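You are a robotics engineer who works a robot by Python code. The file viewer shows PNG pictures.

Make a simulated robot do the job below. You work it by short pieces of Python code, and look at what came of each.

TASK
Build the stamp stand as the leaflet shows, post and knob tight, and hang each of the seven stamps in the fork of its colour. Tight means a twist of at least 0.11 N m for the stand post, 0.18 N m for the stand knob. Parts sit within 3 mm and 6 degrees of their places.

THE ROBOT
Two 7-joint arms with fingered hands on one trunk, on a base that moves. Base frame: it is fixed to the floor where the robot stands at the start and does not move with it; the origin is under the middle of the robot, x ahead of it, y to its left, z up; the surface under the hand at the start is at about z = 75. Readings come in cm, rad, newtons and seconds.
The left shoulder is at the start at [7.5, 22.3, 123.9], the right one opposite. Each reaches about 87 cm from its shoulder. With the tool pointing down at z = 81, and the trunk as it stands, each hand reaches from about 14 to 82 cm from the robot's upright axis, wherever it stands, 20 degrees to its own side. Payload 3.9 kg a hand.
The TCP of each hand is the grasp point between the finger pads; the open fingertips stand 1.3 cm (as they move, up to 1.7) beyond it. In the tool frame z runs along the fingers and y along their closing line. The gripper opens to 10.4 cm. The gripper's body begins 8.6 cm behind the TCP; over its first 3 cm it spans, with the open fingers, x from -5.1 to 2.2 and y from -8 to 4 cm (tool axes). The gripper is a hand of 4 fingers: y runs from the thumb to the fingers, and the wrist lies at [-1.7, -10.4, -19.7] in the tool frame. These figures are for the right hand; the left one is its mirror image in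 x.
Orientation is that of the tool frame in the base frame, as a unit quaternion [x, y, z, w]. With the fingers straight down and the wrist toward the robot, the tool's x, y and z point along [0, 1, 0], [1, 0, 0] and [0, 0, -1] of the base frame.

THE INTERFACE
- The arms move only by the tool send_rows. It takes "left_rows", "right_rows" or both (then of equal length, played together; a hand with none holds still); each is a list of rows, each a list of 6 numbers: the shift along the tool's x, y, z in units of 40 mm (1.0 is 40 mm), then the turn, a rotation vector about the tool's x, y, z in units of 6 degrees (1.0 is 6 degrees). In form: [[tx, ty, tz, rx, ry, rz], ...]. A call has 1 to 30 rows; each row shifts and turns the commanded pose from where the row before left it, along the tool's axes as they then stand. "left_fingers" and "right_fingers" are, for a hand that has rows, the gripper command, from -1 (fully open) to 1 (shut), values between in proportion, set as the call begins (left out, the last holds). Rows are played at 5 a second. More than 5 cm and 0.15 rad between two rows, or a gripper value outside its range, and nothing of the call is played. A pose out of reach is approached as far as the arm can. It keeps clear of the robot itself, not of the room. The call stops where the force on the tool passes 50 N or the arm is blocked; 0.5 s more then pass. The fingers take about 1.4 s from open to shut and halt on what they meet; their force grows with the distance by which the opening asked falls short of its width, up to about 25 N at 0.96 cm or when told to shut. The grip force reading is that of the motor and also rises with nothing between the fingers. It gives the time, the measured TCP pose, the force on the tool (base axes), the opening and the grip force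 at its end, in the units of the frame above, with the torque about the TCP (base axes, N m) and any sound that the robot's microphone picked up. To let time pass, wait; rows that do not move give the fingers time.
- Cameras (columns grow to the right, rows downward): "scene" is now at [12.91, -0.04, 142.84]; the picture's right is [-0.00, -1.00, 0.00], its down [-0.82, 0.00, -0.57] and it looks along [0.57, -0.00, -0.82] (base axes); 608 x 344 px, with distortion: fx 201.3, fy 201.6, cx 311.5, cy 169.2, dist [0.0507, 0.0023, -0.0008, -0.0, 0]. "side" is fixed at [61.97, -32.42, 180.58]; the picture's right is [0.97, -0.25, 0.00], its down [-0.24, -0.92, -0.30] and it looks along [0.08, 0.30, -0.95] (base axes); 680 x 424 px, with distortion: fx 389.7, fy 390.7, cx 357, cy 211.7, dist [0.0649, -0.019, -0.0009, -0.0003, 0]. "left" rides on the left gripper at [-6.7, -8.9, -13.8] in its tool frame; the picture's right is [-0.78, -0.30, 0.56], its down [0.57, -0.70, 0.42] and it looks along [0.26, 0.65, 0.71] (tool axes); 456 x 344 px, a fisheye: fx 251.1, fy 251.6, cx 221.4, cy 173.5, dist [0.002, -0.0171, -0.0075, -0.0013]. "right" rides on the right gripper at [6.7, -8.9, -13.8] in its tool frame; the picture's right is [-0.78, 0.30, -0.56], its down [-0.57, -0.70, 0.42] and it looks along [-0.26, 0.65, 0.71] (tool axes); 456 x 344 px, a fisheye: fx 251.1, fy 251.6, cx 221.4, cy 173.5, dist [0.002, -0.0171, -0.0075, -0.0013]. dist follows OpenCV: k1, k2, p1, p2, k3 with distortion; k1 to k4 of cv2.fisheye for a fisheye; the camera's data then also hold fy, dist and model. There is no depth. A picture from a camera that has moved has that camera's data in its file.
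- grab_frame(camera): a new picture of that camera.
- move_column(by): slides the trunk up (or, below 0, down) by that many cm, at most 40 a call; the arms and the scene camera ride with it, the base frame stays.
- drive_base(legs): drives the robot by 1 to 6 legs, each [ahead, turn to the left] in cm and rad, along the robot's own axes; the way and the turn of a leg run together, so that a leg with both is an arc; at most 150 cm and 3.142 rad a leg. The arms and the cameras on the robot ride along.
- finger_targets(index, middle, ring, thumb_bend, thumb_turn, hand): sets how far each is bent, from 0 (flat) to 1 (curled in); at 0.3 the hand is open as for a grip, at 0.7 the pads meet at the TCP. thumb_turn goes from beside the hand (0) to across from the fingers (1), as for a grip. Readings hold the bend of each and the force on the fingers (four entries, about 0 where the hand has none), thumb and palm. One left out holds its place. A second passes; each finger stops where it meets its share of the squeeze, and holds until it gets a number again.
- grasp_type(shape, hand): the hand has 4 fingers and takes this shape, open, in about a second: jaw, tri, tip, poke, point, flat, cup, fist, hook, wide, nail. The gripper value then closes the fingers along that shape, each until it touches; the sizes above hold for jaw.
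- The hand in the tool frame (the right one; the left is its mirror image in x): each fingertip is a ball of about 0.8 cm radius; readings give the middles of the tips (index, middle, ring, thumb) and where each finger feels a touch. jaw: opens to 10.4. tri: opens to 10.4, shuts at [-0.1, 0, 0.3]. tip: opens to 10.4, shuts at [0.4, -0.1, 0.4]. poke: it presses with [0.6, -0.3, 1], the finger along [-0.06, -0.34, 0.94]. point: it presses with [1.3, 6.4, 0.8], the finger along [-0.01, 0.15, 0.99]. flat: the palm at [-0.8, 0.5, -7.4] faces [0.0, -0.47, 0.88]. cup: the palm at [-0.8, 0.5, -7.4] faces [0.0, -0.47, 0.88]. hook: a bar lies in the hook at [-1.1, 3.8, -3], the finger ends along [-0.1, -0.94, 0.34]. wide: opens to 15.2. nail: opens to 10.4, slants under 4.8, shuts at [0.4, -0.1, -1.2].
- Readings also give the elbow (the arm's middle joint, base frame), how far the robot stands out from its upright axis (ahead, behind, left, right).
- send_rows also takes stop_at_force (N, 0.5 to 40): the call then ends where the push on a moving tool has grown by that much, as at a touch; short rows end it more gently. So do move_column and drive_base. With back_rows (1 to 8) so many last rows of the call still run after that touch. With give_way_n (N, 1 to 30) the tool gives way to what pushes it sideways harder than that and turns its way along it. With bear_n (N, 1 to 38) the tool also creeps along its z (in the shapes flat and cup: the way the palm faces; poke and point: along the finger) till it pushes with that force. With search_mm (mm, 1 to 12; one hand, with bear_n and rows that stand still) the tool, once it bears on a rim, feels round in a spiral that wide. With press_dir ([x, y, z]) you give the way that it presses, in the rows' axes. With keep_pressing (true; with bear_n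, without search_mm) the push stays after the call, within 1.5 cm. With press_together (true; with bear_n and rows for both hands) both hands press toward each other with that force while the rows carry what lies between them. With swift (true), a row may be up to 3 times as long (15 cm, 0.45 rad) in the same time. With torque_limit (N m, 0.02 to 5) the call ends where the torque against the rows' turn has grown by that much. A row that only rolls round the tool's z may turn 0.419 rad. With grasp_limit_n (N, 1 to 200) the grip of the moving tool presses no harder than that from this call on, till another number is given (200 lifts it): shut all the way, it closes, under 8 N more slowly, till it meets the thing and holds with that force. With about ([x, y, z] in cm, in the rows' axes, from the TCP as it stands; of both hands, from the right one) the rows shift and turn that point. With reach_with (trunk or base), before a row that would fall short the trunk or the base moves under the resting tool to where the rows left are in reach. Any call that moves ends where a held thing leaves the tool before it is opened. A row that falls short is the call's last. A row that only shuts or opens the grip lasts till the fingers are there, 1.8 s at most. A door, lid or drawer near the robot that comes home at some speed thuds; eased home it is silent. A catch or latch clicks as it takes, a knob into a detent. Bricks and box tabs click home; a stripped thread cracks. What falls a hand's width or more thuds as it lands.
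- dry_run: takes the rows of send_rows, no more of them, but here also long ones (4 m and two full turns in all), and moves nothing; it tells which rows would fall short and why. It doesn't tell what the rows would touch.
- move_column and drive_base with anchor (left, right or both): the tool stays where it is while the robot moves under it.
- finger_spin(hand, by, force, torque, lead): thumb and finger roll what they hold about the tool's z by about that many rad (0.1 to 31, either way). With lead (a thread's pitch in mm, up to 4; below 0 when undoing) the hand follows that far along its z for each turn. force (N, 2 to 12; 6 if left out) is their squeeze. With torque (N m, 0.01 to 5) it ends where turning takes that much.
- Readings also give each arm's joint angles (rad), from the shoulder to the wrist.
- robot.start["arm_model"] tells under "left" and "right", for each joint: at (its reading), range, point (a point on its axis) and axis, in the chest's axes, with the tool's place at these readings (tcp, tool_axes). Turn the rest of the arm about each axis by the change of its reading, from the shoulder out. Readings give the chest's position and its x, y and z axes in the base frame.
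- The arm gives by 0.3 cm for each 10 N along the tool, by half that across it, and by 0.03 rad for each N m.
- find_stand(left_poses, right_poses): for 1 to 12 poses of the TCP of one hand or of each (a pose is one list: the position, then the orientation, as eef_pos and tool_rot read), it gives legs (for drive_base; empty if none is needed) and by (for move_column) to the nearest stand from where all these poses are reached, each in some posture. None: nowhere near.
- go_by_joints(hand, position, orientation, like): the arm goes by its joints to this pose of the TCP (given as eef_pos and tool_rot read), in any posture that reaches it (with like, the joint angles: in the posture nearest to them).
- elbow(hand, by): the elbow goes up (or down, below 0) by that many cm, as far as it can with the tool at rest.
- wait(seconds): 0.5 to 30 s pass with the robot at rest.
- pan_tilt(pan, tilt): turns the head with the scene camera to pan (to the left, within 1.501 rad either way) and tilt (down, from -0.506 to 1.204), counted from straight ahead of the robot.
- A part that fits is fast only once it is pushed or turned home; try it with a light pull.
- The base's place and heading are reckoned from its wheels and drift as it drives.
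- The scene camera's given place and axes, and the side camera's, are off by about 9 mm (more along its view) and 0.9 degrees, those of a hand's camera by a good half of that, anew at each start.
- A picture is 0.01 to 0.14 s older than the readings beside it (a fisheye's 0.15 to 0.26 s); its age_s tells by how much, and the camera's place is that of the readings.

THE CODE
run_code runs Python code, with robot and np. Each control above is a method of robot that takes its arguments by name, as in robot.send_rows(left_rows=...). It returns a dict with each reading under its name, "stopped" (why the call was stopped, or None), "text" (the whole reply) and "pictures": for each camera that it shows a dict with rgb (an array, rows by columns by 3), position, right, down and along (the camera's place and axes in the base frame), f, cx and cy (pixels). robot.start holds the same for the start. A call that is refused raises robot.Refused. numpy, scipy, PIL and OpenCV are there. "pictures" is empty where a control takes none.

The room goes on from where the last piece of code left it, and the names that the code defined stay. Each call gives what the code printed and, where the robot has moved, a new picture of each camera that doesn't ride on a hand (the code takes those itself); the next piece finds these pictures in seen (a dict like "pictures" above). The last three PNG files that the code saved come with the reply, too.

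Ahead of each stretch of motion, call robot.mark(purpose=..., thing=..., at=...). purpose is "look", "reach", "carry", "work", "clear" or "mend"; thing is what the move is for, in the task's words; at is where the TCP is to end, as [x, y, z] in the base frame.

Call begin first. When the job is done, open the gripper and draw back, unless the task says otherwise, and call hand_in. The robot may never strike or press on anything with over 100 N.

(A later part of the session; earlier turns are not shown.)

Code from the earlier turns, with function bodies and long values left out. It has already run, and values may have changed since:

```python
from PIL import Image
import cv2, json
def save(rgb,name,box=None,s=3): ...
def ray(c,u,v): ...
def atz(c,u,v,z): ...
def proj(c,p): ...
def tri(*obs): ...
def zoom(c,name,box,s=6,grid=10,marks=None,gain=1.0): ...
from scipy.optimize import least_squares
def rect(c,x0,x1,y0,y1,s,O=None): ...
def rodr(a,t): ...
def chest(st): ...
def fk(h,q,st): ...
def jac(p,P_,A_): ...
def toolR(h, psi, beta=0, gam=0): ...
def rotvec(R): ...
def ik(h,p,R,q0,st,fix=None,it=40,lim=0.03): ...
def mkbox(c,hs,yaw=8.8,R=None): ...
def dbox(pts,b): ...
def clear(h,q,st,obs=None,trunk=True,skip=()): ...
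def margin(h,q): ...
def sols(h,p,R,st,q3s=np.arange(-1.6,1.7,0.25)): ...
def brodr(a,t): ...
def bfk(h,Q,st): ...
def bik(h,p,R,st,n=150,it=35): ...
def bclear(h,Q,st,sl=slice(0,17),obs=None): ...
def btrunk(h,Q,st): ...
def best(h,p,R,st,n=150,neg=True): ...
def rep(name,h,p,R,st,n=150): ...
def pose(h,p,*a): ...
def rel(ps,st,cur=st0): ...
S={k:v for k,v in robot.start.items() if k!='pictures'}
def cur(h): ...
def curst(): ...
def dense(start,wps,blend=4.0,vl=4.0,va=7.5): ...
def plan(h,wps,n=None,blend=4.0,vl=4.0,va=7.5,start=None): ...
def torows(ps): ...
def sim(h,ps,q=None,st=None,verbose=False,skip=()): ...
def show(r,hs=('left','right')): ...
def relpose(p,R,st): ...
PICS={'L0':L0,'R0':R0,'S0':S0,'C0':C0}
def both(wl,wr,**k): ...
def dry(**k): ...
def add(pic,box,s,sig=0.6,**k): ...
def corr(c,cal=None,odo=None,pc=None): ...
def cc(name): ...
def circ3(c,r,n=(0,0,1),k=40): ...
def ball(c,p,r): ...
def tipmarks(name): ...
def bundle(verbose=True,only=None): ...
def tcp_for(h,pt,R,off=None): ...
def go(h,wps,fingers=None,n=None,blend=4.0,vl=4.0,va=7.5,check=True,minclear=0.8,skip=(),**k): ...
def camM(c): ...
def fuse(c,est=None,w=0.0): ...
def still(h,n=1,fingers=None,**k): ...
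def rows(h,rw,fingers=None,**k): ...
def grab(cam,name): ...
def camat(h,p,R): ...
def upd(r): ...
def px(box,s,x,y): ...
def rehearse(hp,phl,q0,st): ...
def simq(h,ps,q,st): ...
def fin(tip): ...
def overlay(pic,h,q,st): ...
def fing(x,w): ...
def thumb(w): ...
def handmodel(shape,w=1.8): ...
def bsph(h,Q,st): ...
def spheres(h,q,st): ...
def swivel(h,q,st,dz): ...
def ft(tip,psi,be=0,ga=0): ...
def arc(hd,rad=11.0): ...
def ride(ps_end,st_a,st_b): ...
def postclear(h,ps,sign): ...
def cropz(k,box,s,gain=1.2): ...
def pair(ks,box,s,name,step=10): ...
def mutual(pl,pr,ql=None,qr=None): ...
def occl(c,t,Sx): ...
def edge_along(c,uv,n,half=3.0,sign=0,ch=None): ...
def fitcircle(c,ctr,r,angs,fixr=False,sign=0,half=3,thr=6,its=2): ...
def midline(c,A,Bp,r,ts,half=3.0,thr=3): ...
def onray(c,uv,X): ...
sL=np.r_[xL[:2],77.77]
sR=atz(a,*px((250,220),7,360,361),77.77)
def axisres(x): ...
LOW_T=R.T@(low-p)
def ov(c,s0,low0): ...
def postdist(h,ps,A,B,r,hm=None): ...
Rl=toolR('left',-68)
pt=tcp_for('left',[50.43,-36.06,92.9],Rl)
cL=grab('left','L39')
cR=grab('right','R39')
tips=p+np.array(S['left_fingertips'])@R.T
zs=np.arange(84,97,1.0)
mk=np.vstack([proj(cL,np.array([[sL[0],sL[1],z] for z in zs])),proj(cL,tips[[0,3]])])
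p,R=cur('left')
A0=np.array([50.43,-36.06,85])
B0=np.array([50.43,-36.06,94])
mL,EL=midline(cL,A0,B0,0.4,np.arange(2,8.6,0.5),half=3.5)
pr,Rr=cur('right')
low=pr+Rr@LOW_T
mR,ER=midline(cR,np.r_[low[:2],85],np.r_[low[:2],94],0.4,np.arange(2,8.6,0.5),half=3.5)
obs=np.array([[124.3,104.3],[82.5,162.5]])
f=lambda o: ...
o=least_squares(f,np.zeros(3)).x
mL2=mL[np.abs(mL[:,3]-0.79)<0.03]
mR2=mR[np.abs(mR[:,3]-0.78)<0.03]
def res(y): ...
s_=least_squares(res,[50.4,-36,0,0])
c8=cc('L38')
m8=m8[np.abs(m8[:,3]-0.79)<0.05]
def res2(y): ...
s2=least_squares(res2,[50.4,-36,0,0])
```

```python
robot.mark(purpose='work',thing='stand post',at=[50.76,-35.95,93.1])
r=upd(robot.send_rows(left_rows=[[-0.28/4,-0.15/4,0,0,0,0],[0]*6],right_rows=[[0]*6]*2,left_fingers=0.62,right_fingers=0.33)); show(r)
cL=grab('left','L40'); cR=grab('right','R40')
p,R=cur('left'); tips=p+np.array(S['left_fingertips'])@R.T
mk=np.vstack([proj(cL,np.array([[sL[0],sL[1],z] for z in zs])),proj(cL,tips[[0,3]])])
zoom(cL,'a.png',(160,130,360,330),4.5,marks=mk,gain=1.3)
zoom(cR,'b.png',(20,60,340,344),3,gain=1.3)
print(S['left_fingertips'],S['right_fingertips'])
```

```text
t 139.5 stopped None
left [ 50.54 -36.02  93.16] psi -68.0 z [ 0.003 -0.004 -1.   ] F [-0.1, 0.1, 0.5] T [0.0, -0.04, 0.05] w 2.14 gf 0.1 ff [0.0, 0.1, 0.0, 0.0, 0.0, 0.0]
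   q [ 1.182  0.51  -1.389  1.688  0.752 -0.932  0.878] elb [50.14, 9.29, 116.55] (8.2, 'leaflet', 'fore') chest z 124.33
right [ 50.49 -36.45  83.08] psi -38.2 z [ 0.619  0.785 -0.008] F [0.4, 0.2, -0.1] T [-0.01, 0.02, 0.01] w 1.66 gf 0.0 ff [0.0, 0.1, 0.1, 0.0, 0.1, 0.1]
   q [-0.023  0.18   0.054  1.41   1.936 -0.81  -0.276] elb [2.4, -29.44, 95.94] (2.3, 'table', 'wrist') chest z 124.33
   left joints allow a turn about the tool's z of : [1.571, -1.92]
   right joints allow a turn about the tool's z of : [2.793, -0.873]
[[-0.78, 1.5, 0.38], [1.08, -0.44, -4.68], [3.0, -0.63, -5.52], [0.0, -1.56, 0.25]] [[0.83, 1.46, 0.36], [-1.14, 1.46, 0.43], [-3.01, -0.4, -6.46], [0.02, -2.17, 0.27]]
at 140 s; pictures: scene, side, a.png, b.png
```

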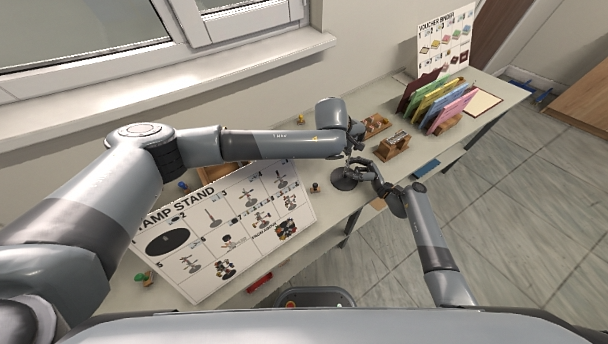

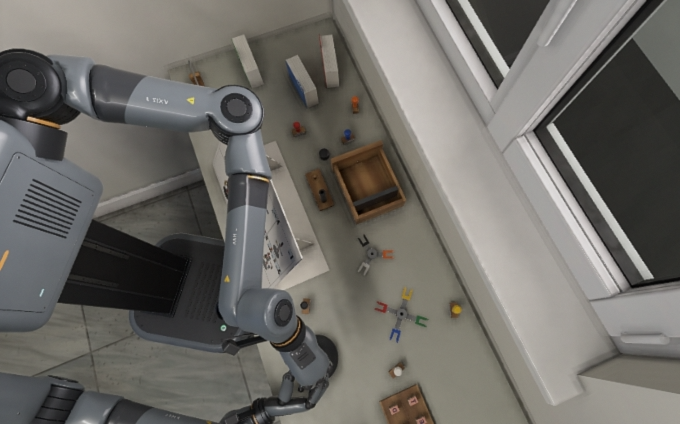

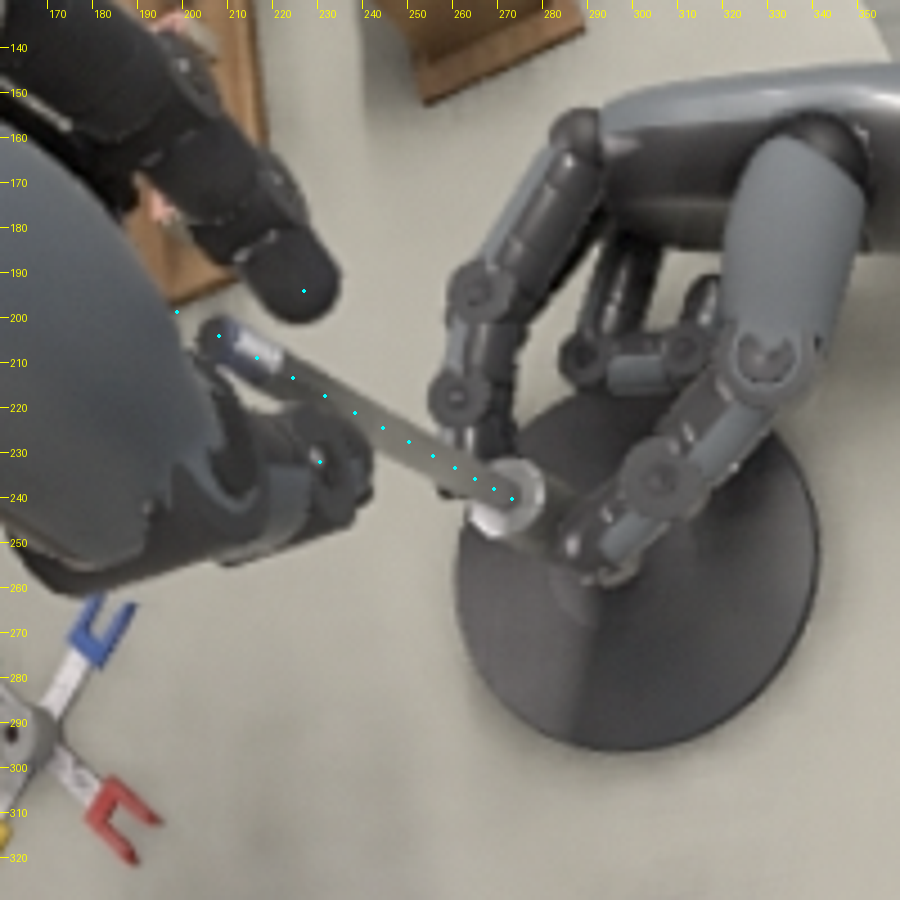

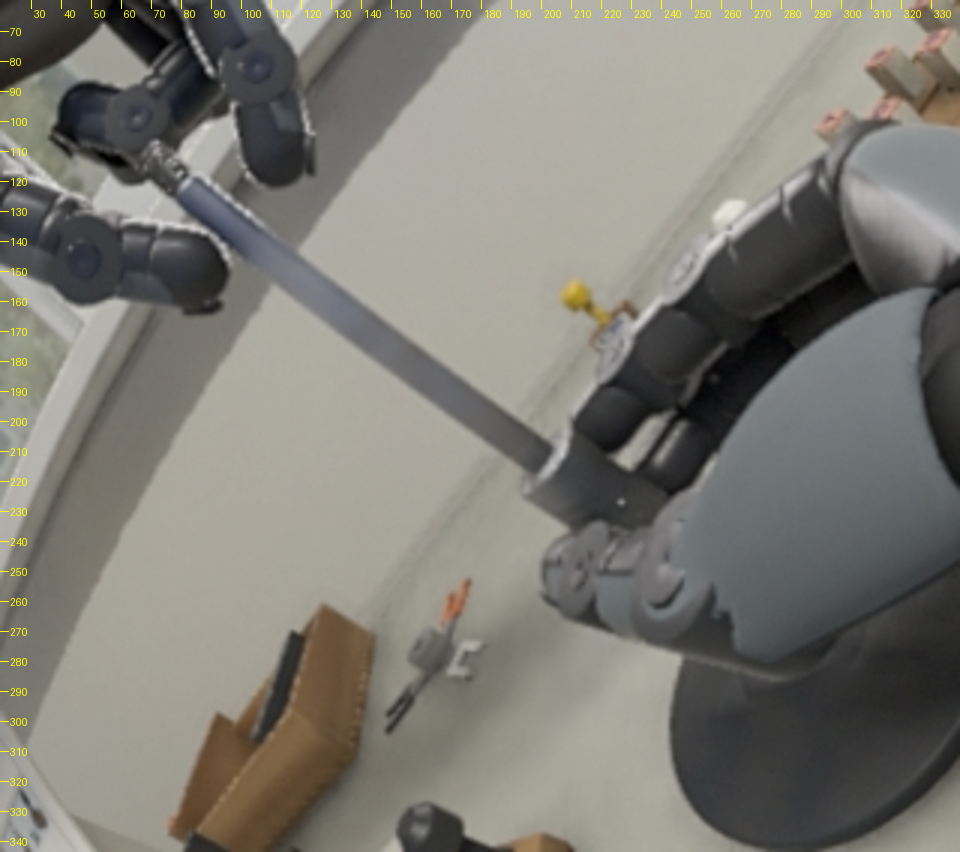

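```python
r=upd(robot.finger_spin(hand='left',by=25,force=7,torque=0.04,lead=1.25)); show(r); print(r['text'][:700])
cL=grab('left','L41'); cR=grab('right','R41')
p,R=cur('left'); tips=p+np.array(S['left_fingertips'])@R.T
mk=np.vstack([proj(cL,np.array([[sL[0],sL[1],z] for z in zs])),proj(cL,tips[[0,3]])])
zoom(cL,'a.png',(160,130,360,330),4.5,marks=mk,gain=1.3)
zoom(cR,'b.png',(20,60,340,344),3,gain=1.3)
print(S['left_fingertips'],S['right_fingertips'])
```

```text
t 201.0 stopped None
left [ 50.37 -35.65  93.42] psi -156.6 z [ 0.015 -0.024 -1.   ] F [0.7, -1.2, 1.0] T [-0.02, 0.02, 0.02] w 1.0 gf 0.1 ff [0.0, 0.1, 0.0, 0.0, 0.0, 0.0]
   q [ 1.236  0.127 -0.93   0.925  1.676 -1.484 -1.4  ] elb [45.66, -0.61, 116.06] (9.3, 'leaflet', 'fore') chest z 124.29
right [ 50.49 -36.48  83.1 ] psi -38.3 z [ 0.62   0.785 -0.007] F [0.4, 0.3, -0.2] T [-0.02, 0.0, 0.02] w 3.28 gf 0.0 ff [0.1, 0.1, 0.0, 0.1, 0.0, 0.1]
   q [-0.024  0.18   0.054  1.412  1.936 -0.808 -0.274] elb [2.4, -29.44, 95.94] (2.3, 'table', 'wrist') chest z 124.29
   left_mean force : [0.23, 1.14, -0.18]
   right_mean force : [-0.11, -0.07, 0.12]
   fingers rolled : 10.647
   strokes : 8
time: 201.0
left_eef_pos: [50.37, -35.65, 93.42]
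left_tool_rot: [0.836, -0.549, 0.013, 0.006]
left_ft_force: [0.7, -1.2, 1.0]
left_mean force: [0.23, 1.14, -0.18]
left_wrist_torque: [-0.02, 0.02, 0.02]
left_grip_width: 1.0
left_grip_force: 0.1
left_shape: tip
left_bend: [0.67, 0.93, 0.95, 0.66, 1.0]
left_finger forces: [0.0, 0.1, 0.0, 0.0, 0.0, 0.0]
left_fingertips: [[-0.86, 1.16, 0.39], [1.07, -0.27, -4.67], [3.0, -0.74, -5.33], [0.0, -1.41, 0.25]]
left_joint angles: [1.236, 0.127, -0.93, 0.925, 1.676, -1.484, -1.4]
left_elbow: [45.66, -0.61, 116.06]
right_eef_pos: [50.49, -36.48, 83.1]
right_tool_rot: [0.634, 0.319, 0.639, -0.298]
right_ft_force: [0.4, 0.3, -0.2]
right_mean force: [-0.11, 
[[-0.86, 1.16, 0.39], [1.07, -0.27, -4.67], [3.0, -0.74, -5.33], [0.0, -1.41, 0.25]] [[0.94, 2.49, 0.39], [-1.08, 2.47, 0.36], [-3.0, -0.73, -5.43], [-0.09, -2.7, 0.27]]
at 201 s; pictures: scene, side, a.png, b.png
```

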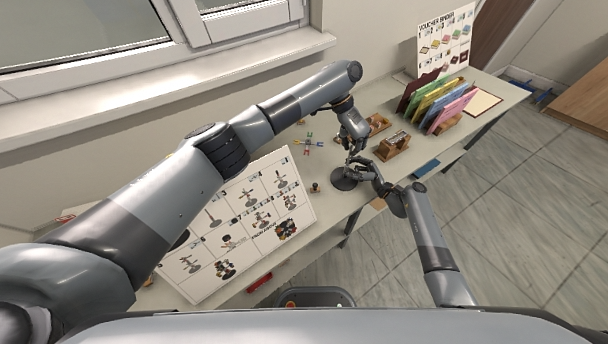

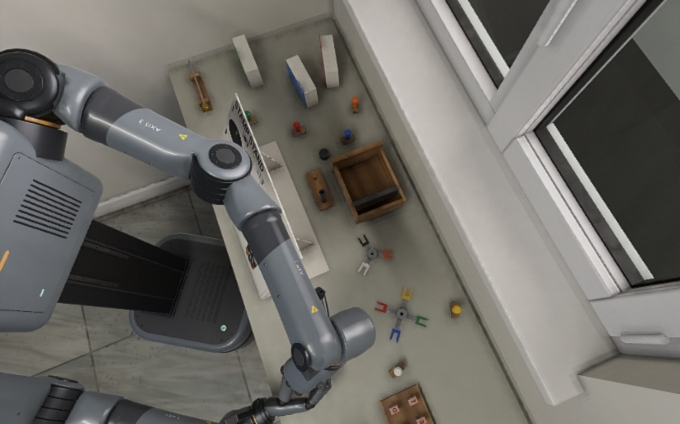

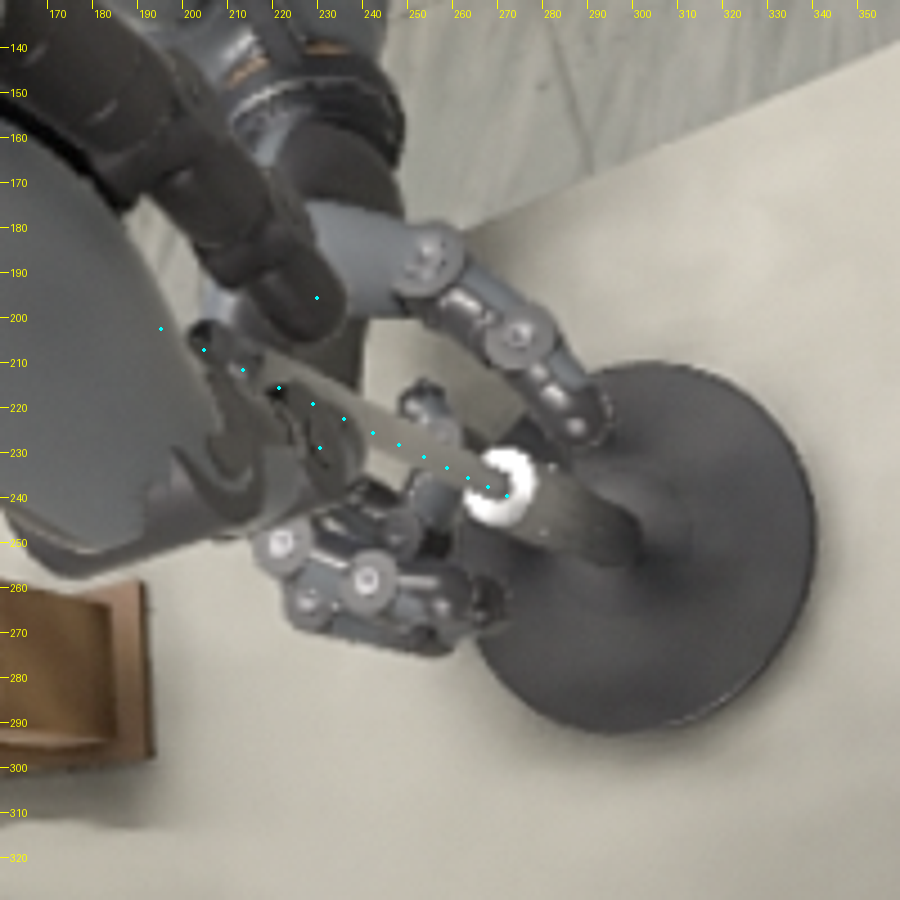

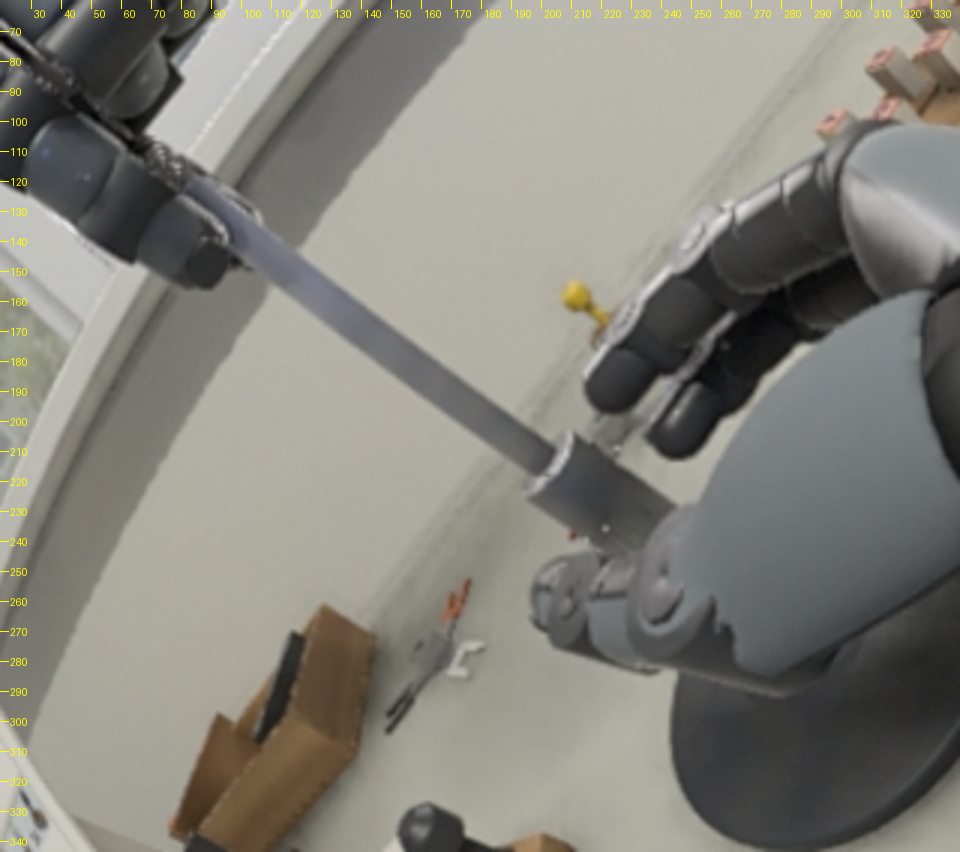

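```python
print(r['text'][700:]); print({k:r[k] for k in r if k not in ('text','pictures') and not k.startswith('left_') and not k.startswith('right_')})
pair(['R40','R41'],(55,95,115,155),8,'a.png')
pair(['R40','R41'],(180,190,240,250),8,'b.png')
pair(['R40','R41'],(240,250,320,330),6,'c.png')
```

```text
-0.07, 0.12]
right_wrist_torque: [-0.02, 0.0, 0.02]
right_grip_width: 3.28
right_grip_force: 0.0
right_shape: tri
right_bend: [0.57, 0.57, 0.95, 0.58, 1.0]
right_finger forces: [0.1, 0.1, 0.0, 0.1, 0.0, 0.1]
right_fingertips: [[0.94, 2.49, 0.39], [-1.08, 2.47, 0.36], [-3.0, -0.73, -5.43], [-0.09, -2.7, 0.27]]
right_joint angles: [-0.024, 0.18, 0.054, 1.412, 1.936, -0.808, -0.274]
right_elbow: [2.4, -29.44, 95.94]
trunk travel left (down, up): [-69.6, 24.4]
robot x, y, heading: [5.88, -0.41, -0.446]
stands out: [68.8, 23.5, 29.0, 36.1]
chest position: [5.76, -0.67, 124.29]
chest axes: [[0.9023, -0.431, -0.0002], [0.431, 0.9023, 0.0002], [0.0001, -0.0003, 1.0]]
head pan, tilt: [-0.005, 0.969]
fingers rolled: 10.647
strokes: 8
{'stopped': None, 'time': 201.0, 'trunk travel left (down, up)': [-69.6, 24.4], 'robot x, y, heading': [5.88, -0.41, -0.446], 'stands out': [68.8, 23.5, 29.0, 36.1], 'chest position': [5.76, -0.67, 124.29], 'chest axes': [[0.9023, -0.431, -0.0002], [0.431, 0.9023, 0.0002], [0.0001, -0.0003, 1.0]], 'head pan, tilt': [-0.005, 0.969], 'fingers rolled': 10.647, 'strokes': 8}
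at 201 s; pictures: a.png, b.png, c.png
```

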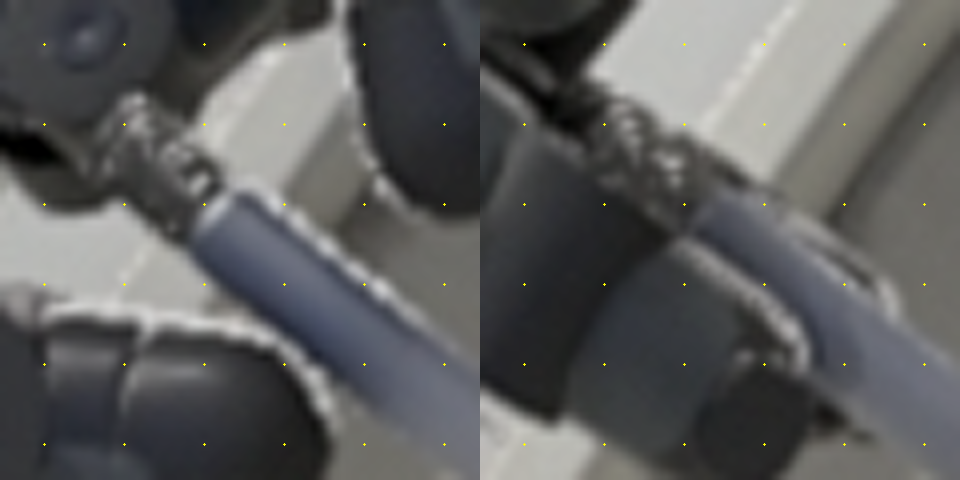

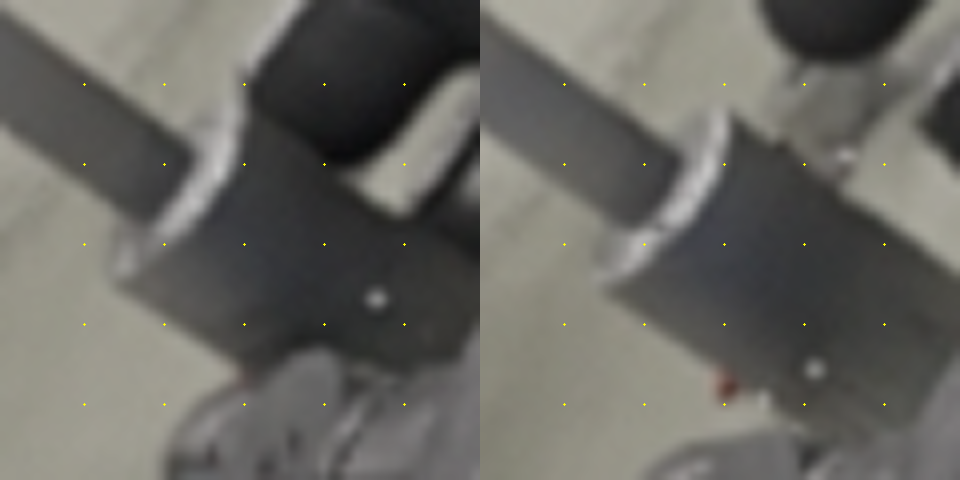

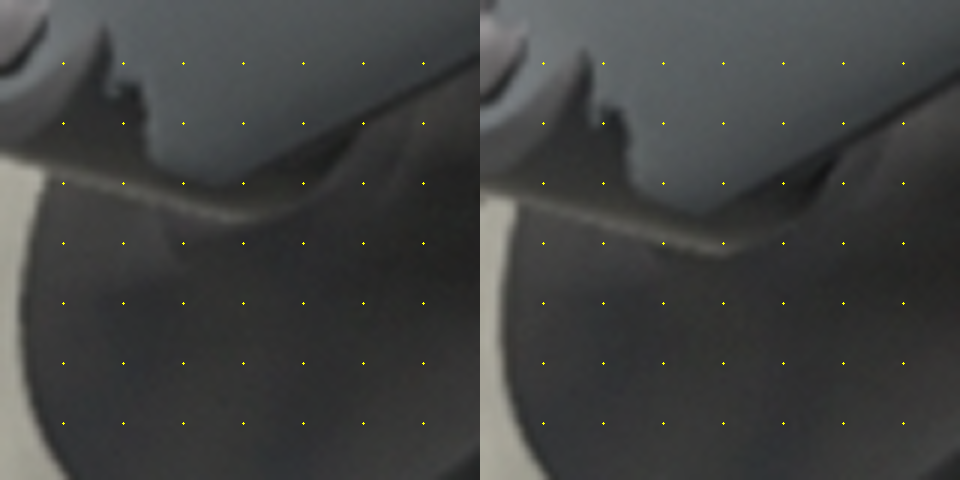

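```python
def gray(k): return cv2.cvtColor(PICS[k]['rgb'],cv2.COLOR_RGB2GRAY).astype(np.float32)
def shift(k1,k2,box,mask=None):
    a=gray(k1); b=gray(k2); x0,y0,x1,y1=box
    a=cv2.GaussianBlur(a,(0,0),0.8); b=cv2.GaussianBlur(b,(0,0),0.8)
    from scipy.ndimage import map_coordinates
    Y,X=np.mgrid[y0:y1,x0:x1]; A=a[y0:y1,x0:x1]
    f=lambda s:(map_coordinates(b,[Y+s[1],X+s[0]],order=3)*s[2]+s[3]-A).ravel()
    s=least_squares(f,[0,0,1,0],loss='soft_l1',f_scale=4); return s.x[:2].round(2)
for ks in (('R39','R40'),('R40','R41'),('R38','R41')):
    print(ks,'shoulder',shift(*ks,(190,212,206,229)),'drawer',shift(*ks,(110,258,150,300)),'star',shift(*ks,(145,250,176,300)),'yellow',shift(*ks,(203,150,219,165)),'plate',shift(*ks,(238,300,270,344)),'rod',shift(*ks,(130,160,170,195)))
zoom(cc('L41'),'a.png',(260,215,330,285),12,gain=1.8)
zoom(cc('R41'),'b.png',(260,245,330,315),12,gain=2.2)
```

```text
('R39', 'R40') shoulder [-0.05 -0.79] drawer [-0.34 -0.33] star [-0.27 -0.59] yellow [-0.01 -0.23] plate [0. 0.] rod [0.12 0.47]
('R40', 'R41') shoulder [0.85 0.97] drawer [0.29 0.29] star [-0.01 -8.09] yellow [0.   0.21] plate [0. 0.] rod [0.01 0.31]
('R38', 'R41') shoulder [ 0. -0.] drawer [-0.38 -0.26] star [ 0.09 -3.49] yellow [-0.11 -0.03] plate [0. 0.] rod [-0.01  0.51]
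at 201 s; pictures: a.png, b.png
```

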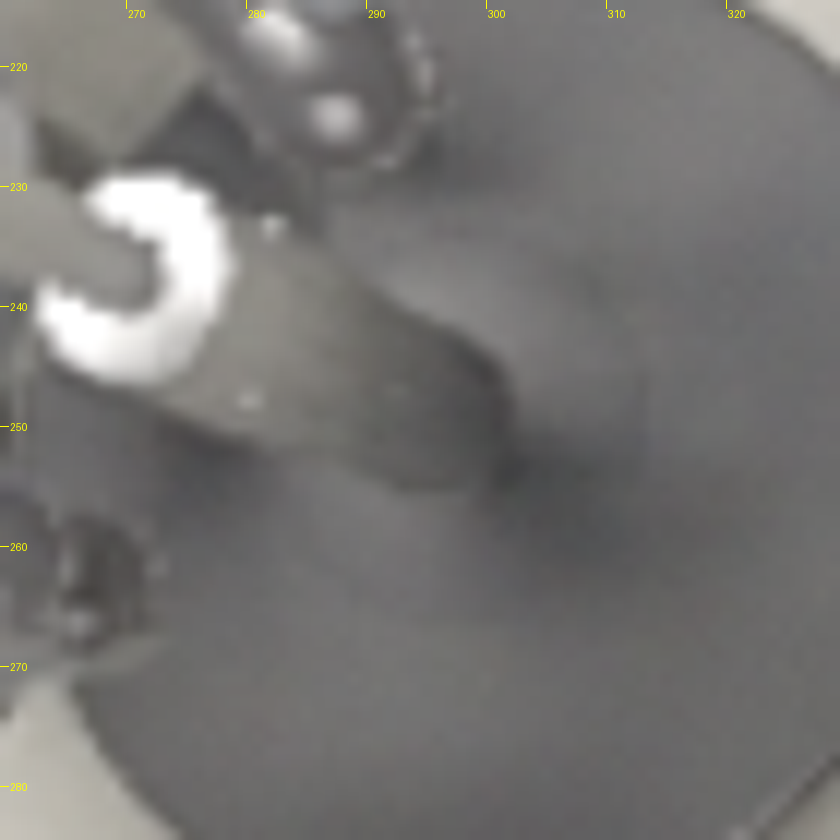

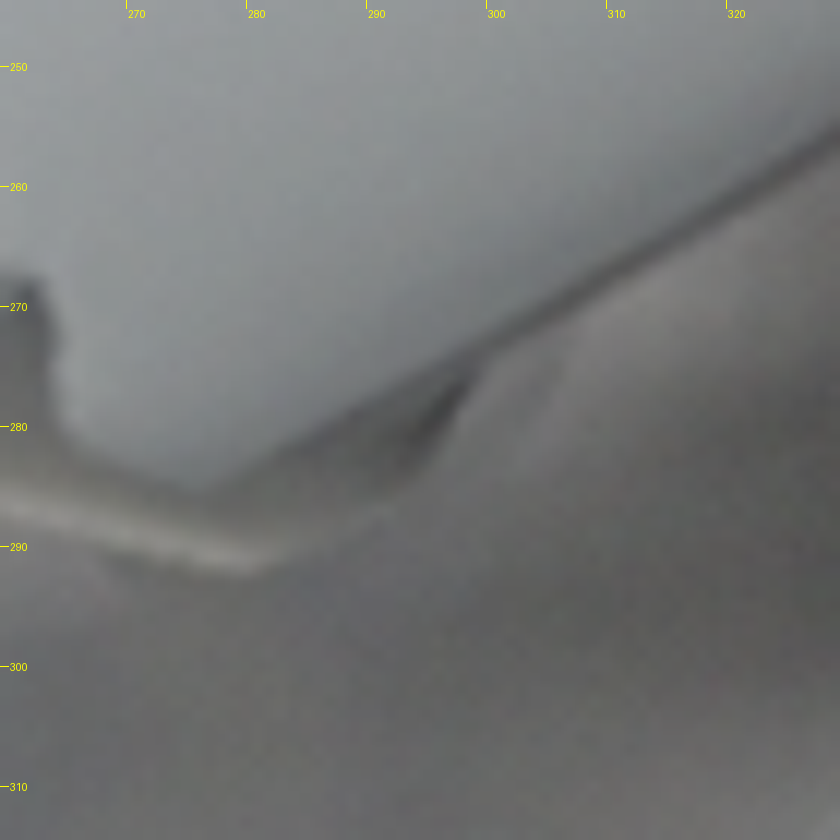

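```python
def hp(k,box,s,g=10):
    a=gray(k); h_=a-cv2.GaussianBlur(a,(0,0),2.5); im=np.clip(128+g*h_,0,255).astype(np.uint8)[box[1]:box[3],box[0]:box[2]]
    return cv2.resize(im,None,fx=s,fy=s,interpolation=cv2.INTER_CUBIC)
Image.fromarray(np.hstack([hp(k,(235,235,385,344),4) for k in('R39','R40','R41')])).save('a.png')
pair(['R40','R41'],(135,245,195,310),8,'b.png')
Image.fromarray(np.hstack([hp(k,(255,200,350,300),6) for k in('L39','L40','L41')])).save('c.png')
```

```text
at 201 s; pictures: a.png, b.png, c.png
```

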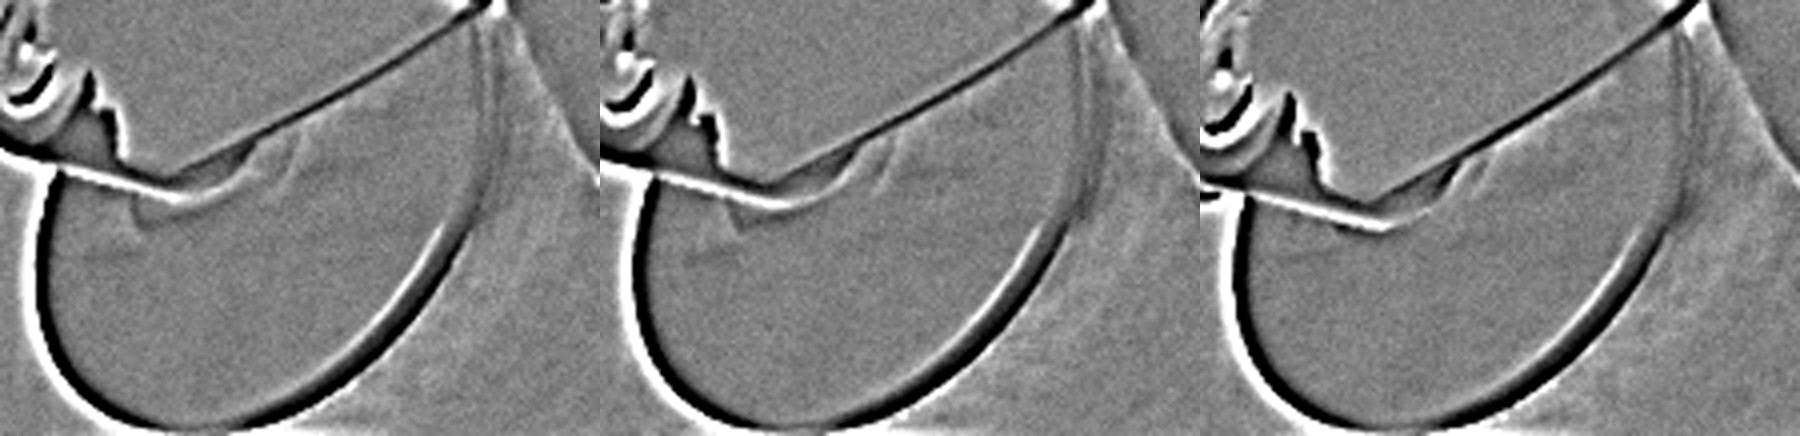

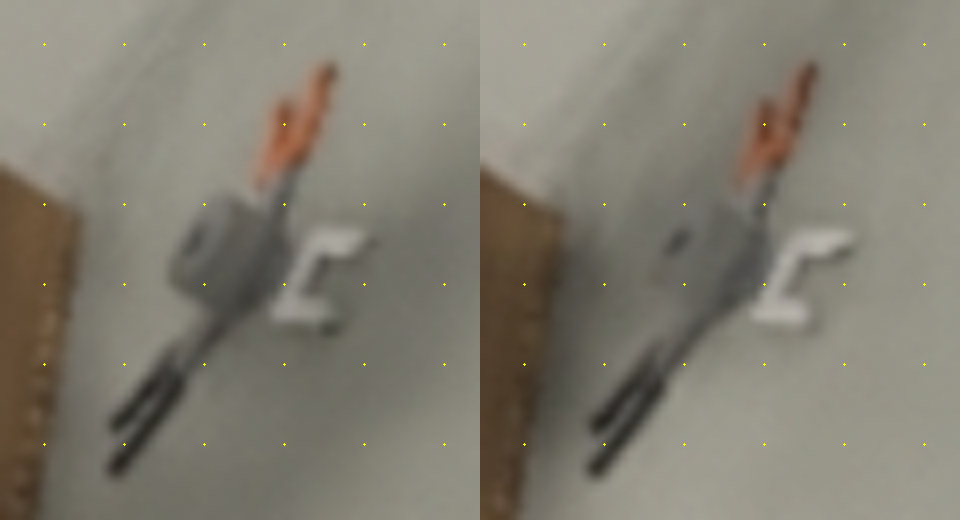

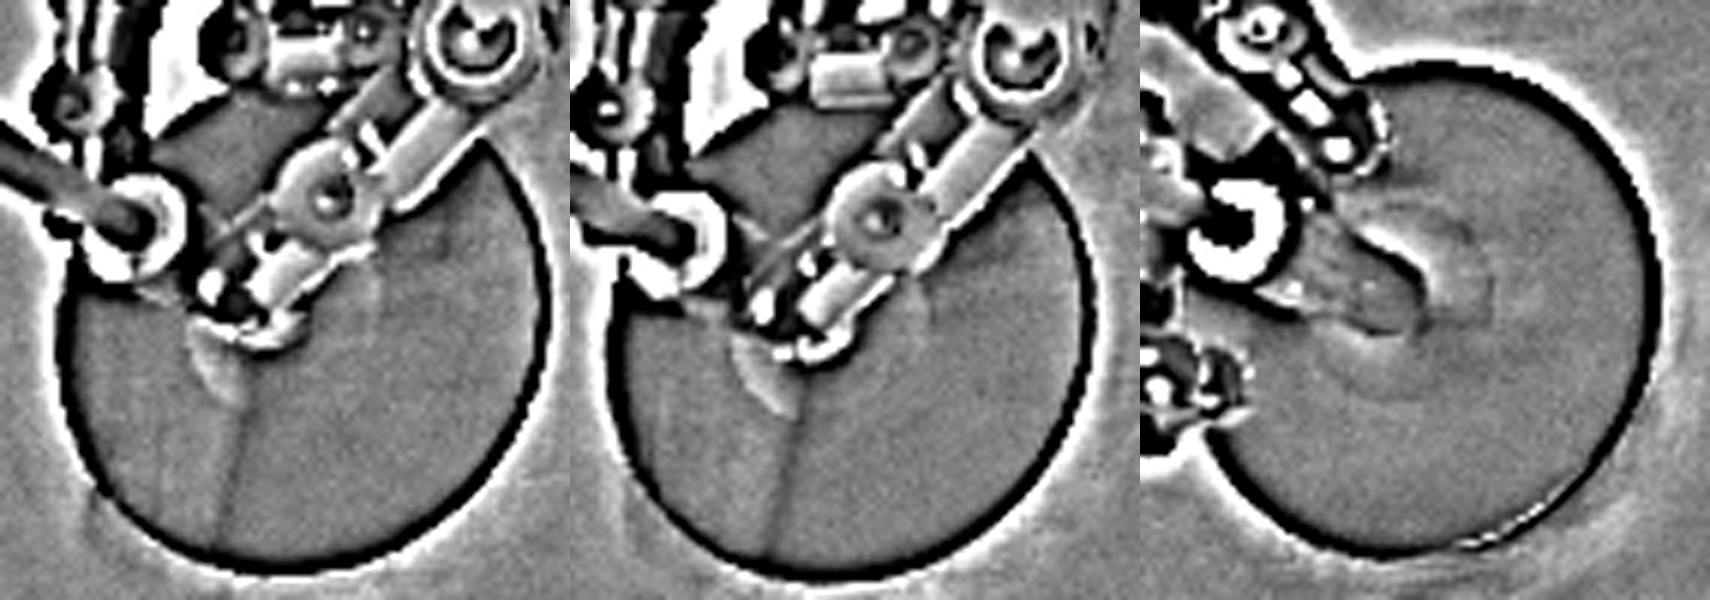

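```python
cL=cc('L41'); cR=cc('R41')
x1,E1,e1=fitcircle(cL,np.array([50.4,-36.0,75.5]),5.7,np.arange(0,360,6),half=5,thr=8,its=3); print('plate L',x1,e1,len(E1))
an=np.radians(np.arange(0,360,10)); C=np.stack([np.cos(an),np.sin(an),0*an],1)
pts=[(313,250),(312.5,244),(309,238),(304,235),(297,234.5),(297,267),(290,265),(285.5,259)]
W=np.array([atz(cL,u,v,76.5) for u,v in pts]); s=least_squares(lambda y:np.linalg.norm(W[:,:2]-y[:2],axis=1)-y[2],[50.4,-36,1.9]); print('boss L',s.x,s.fun.round(2))
pts=[(302,250),(301,245),(298,242.2),(295,255.2),(299,254),(291,254.5)]
W=np.array([atz(cL,u,v,76.5) for u,v in pts]); s2=least_squares(lambda y:np.linalg.norm(W[:,:2]-y[:2],axis=1)-0.9,[50.4,-36]); print('foot L',s2.x,s2.fun.round(2))
rb=s.x[2]
pr,Rr=cur('right'); low=pr+Rr@LOW_T; print(low)
mR,ER=midline(cR,np.r_[low[:2],85],np.r_[low[:2],94],0.4,np.arange(1,6.6,0.5),half=3.5); print(mR[:,3].round(2))
mk=np.vstack([proj(cR,np.r_[low[:2],76.3]+0.9*C),proj(cR,np.r_[low[:2],76.3]+rb*C)])
a=gray('R41'); h_=a-cv2.GaussianBlur(a,(0,0),3.5); c2=dict(cR); c2['rgb']=np.repeat(np.clip(128+10*h_,0,255).astype(np.uint8)[:,:,None],3,2)
zoom(c2,'a.png',(260,245,330,315),12,marks=mk)
a=gray('R40'); h_=a-cv2.GaussianBlur(a,(0,0),3.5); c2['rgb']=np.repeat(np.clip(128+10*h_,0,255).astype(np.uint8)[:,:,None],3,2)
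zoom(c2,'b.png',(260,245,330,315),12,marks=mk)
```

```text
plate L [ 50.32949237 -35.94233268   5.67664428] 0.04411345844716408 57
boss L [ 50.43766746 -35.80102302   2.09959797] [-0.06 -0.02  0.02  0.02  0.03  0.07  0.04 -0.1 ]
foot L [ 50.1697492  -36.13810947] [ 0.04 -0.02  0.01 -0.04 -0.01  0.04]
[ 50.48953123 -35.7583923   76.63591646]
[0.78 0.78 0.78 0.78 0.78 0.79 0.78 0.78 0.78 0.79 0.78 0.79]
at 201 s; pictures: a.png, b.png
```

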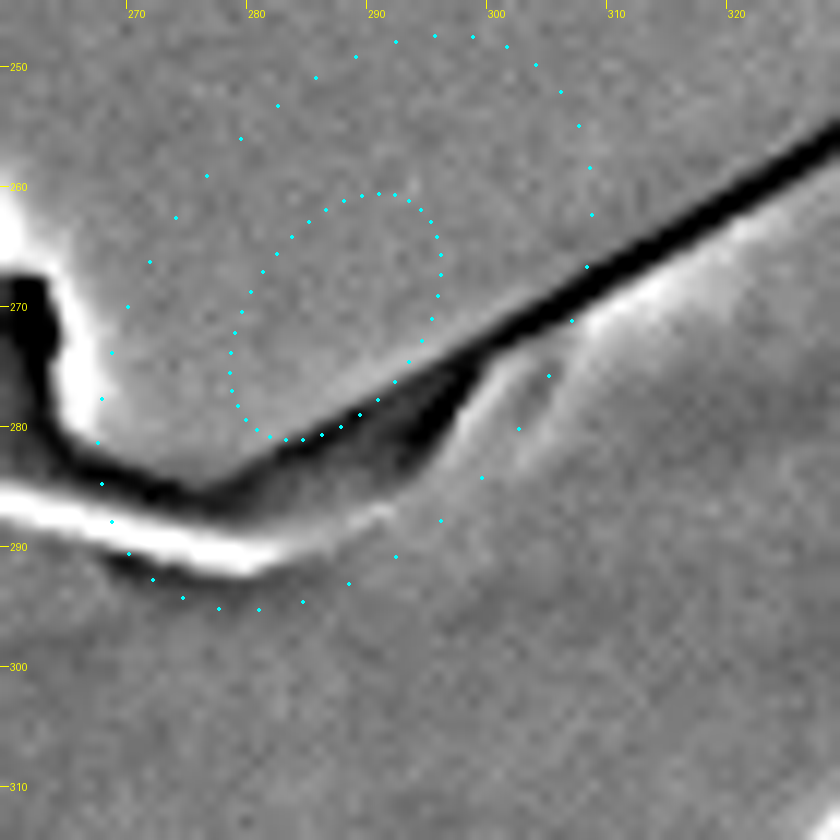

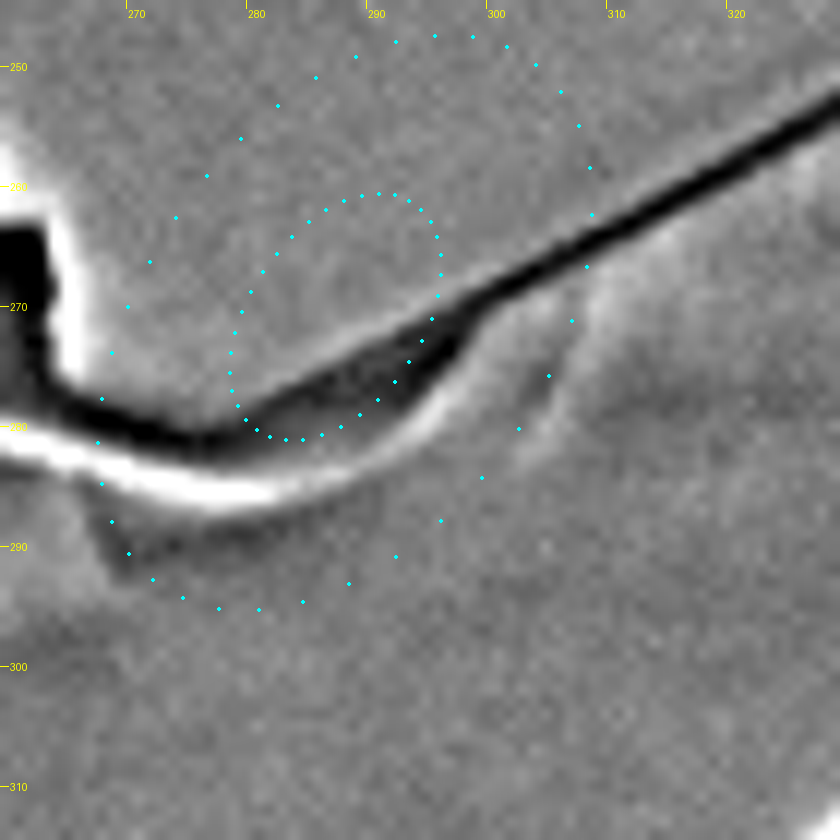

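```python
print(list(PICS.keys()))
c=cc('R34'); uv=proj(c,sR); b=(int(uv[0])-35,int(uv[1])-30,int(uv[0])+45,int(uv[1])+45)
mk=np.vstack([proj(c,np.array([[sR[0],sR[1],z] for z in (75,75.5,76,76.5,77,77.5,77.77)])),proj(c,np.r_[sR[:2],76.0]+2.1*C),proj(c,np.r_[sR[:2],75.5]+5.68*C)])
zoom(c,'a.png',b,11,marks=mk,gain=2.0)
zoom(c,'b.png',(260,230,400,344),7,marks=mk,gain=2.0)
```

```text
['L0', 'R0', 'S0', 'C0', 'L1', 'R1', 'C1', 'L2', 'R2', 'C2', 'S2', 'L3', 'R3', 'S3', 'C3', 'L4', 'R4', 'S4', 'C4', 'L5', 'L6', 'L7', 'L8', 'R8', 'S8', 'C8', 'L9', 'S9', 'L10', 'S10', 'L11', 'L12', 'L13', 'L14', 'L15', 'L16', 'L17', 'R17', 'C17', 'S17', 'L18', 'S18', 'L19', 'L20', 'L21', 'L22', 'L23', 'L24', 'L25', 'L26', 'R26', 'C26', 'S26', 'L27', 'L28', 'L29', 'R30', 'L30', 'R31', 'R32', 'R33', 'L33', 'C33', 'S33', 'L34', 'R34', 'S34', 'L35', 'R35', 'L36', 'R36', 'L37', 'R37', 'L38', 'R38', 'L39', 'R39', 'L40', 'R40', 'L41', 'R41']
at 201 s; pictures: a.png, b.png
```

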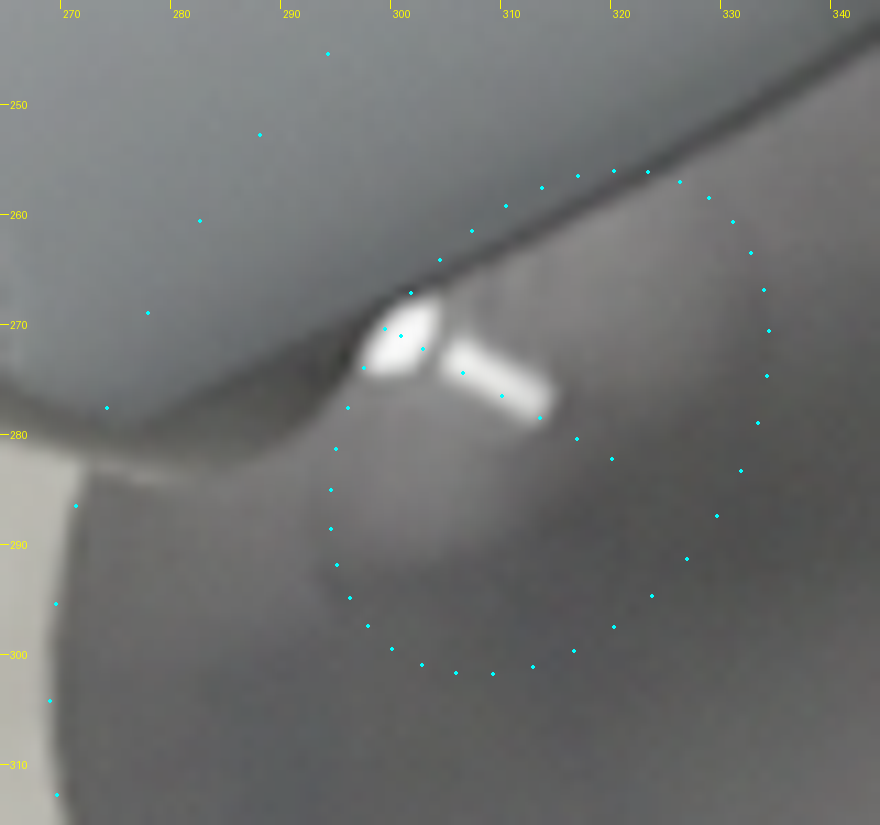

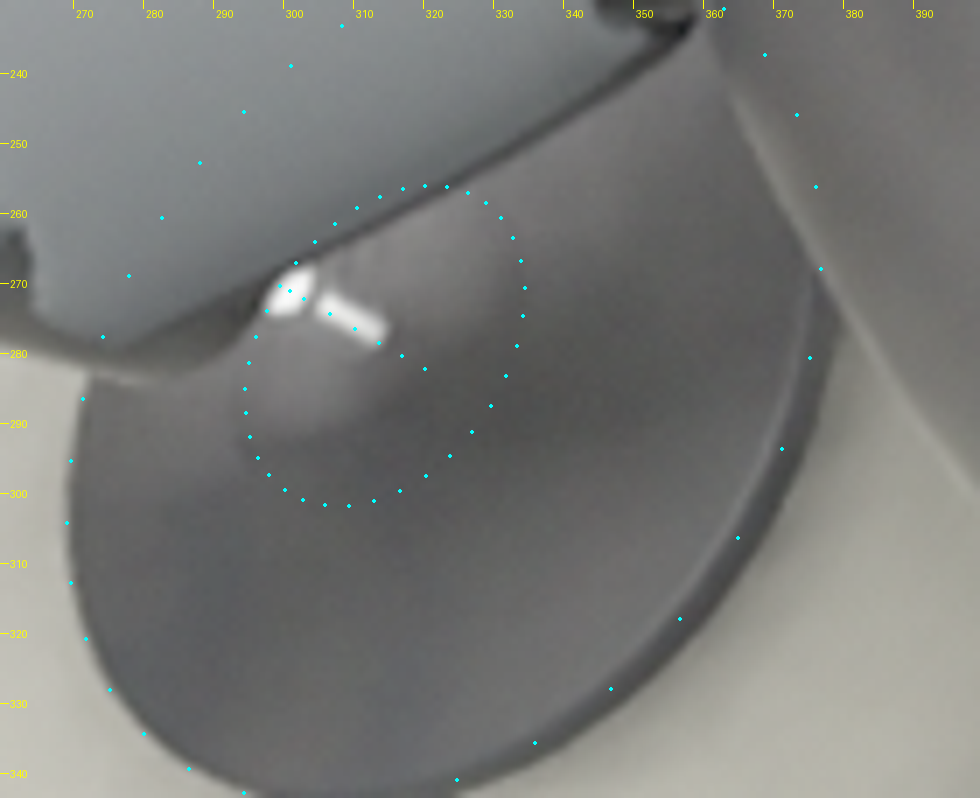

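```python
import time
p,R=cur('left'); print('rod in tool',R.T@(np.array([50.33,-35.94,93.0])-p))
robot.mark(purpose='work',thing='stand post',at=[50.5,-36.1,93.3])
r=rows('left',[[0.45/4,0.12/4,0.1/4,0,0,0]])
cL=grab('left','L42'); cR=grab('right','R42')
r=upd(robot.finger_spin(hand='left',by=3.0,force=8)); show(r); print(S['left_fingertips'])
cL=grab('left','L43'); cR=grab('right','R43')
pair(['R42','R43'],(60,105,120,165),8,'a.png')
pair(['R42','R43'],(185,195,255,255),7,'b.png')
pair(['L42','L43'],(200,180,320,280),5,'c.png')
```

```text
rod in tool [0.23824372 0.15373994 0.42626747]
t 201.7 stopped None
left [ 50.51 -36.05  93.19] psi -156.6 z [ 0.014 -0.026 -1.   ] F [-0.1, 0.4, -0.2] T [0.03, -0.01, 0.0] w 1.02 gf 0.0 ff [0.0, 0.0, 0.0, 0.0, 0.0, 0.0]
   q [ 1.248  0.106 -0.929  0.883  1.676 -1.484 -1.417] elb [45.31, -1.07, 116.32] (9.5, 'leaflet', 'hand0') chest z 124.29
   left joints allow a turn about the tool's z of : [0.175, -3.142]
   tips [[-0.86, 1.16, 0.39], [1.07, -0.27, -4.67], [3.0, -0.74, -5.33], [0.0, -1.41, 0.25]]
t 231.2 stopped the grip shut on nothing
left [ 50.83 -35.39  93.4 ] psi -170.0 z [ 0.019 -0.034 -0.999] F [4.0, 1.0, -0.7] T [0.02, 0.02, 0.03] w 0.0 gf 7.3 ff [0.0, 0.1, 0.1, 0.1, 0.1, 0.0]
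   q [ 1.34  -0.002 -0.918  0.646  1.691 -1.623 -1.705] elb [43.32, -4.22, 118.41] (10.9, 'leaflet', 'hand0') chest z 124.28
right [ 50.54 -36.44  83.09] psi -38.2 z [ 0.619  0.785 -0.008] F [-0.2, 0.8, -0.3] T [0.01, 0.01, -0.03] w 3.28 gf 0.1 ff [0.0, 0.1, 0.0, 0.0, 0.1, 0.0]
   q [-0.024  0.18   0.054  1.414  1.936 -0.808 -0.274] elb [2.4, -29.44, 95.94] (2.4, 'table', 'wrist') chest z 124.28
   left_mean force : [2.24, 1.27, 0.14]
   right_mean force : [0.1, -0.05, 0.32]
   fingers rolled : 2.304
   strokes : 4
[[-0.69, -0.02, 0.19], [1.06, -0.19, -5.65], [2.95, -0.54, -6.41], [0.08, -0.43, 0.22]]
at 231 s; pictures: scene, side, a.png, b.png, c.png
```

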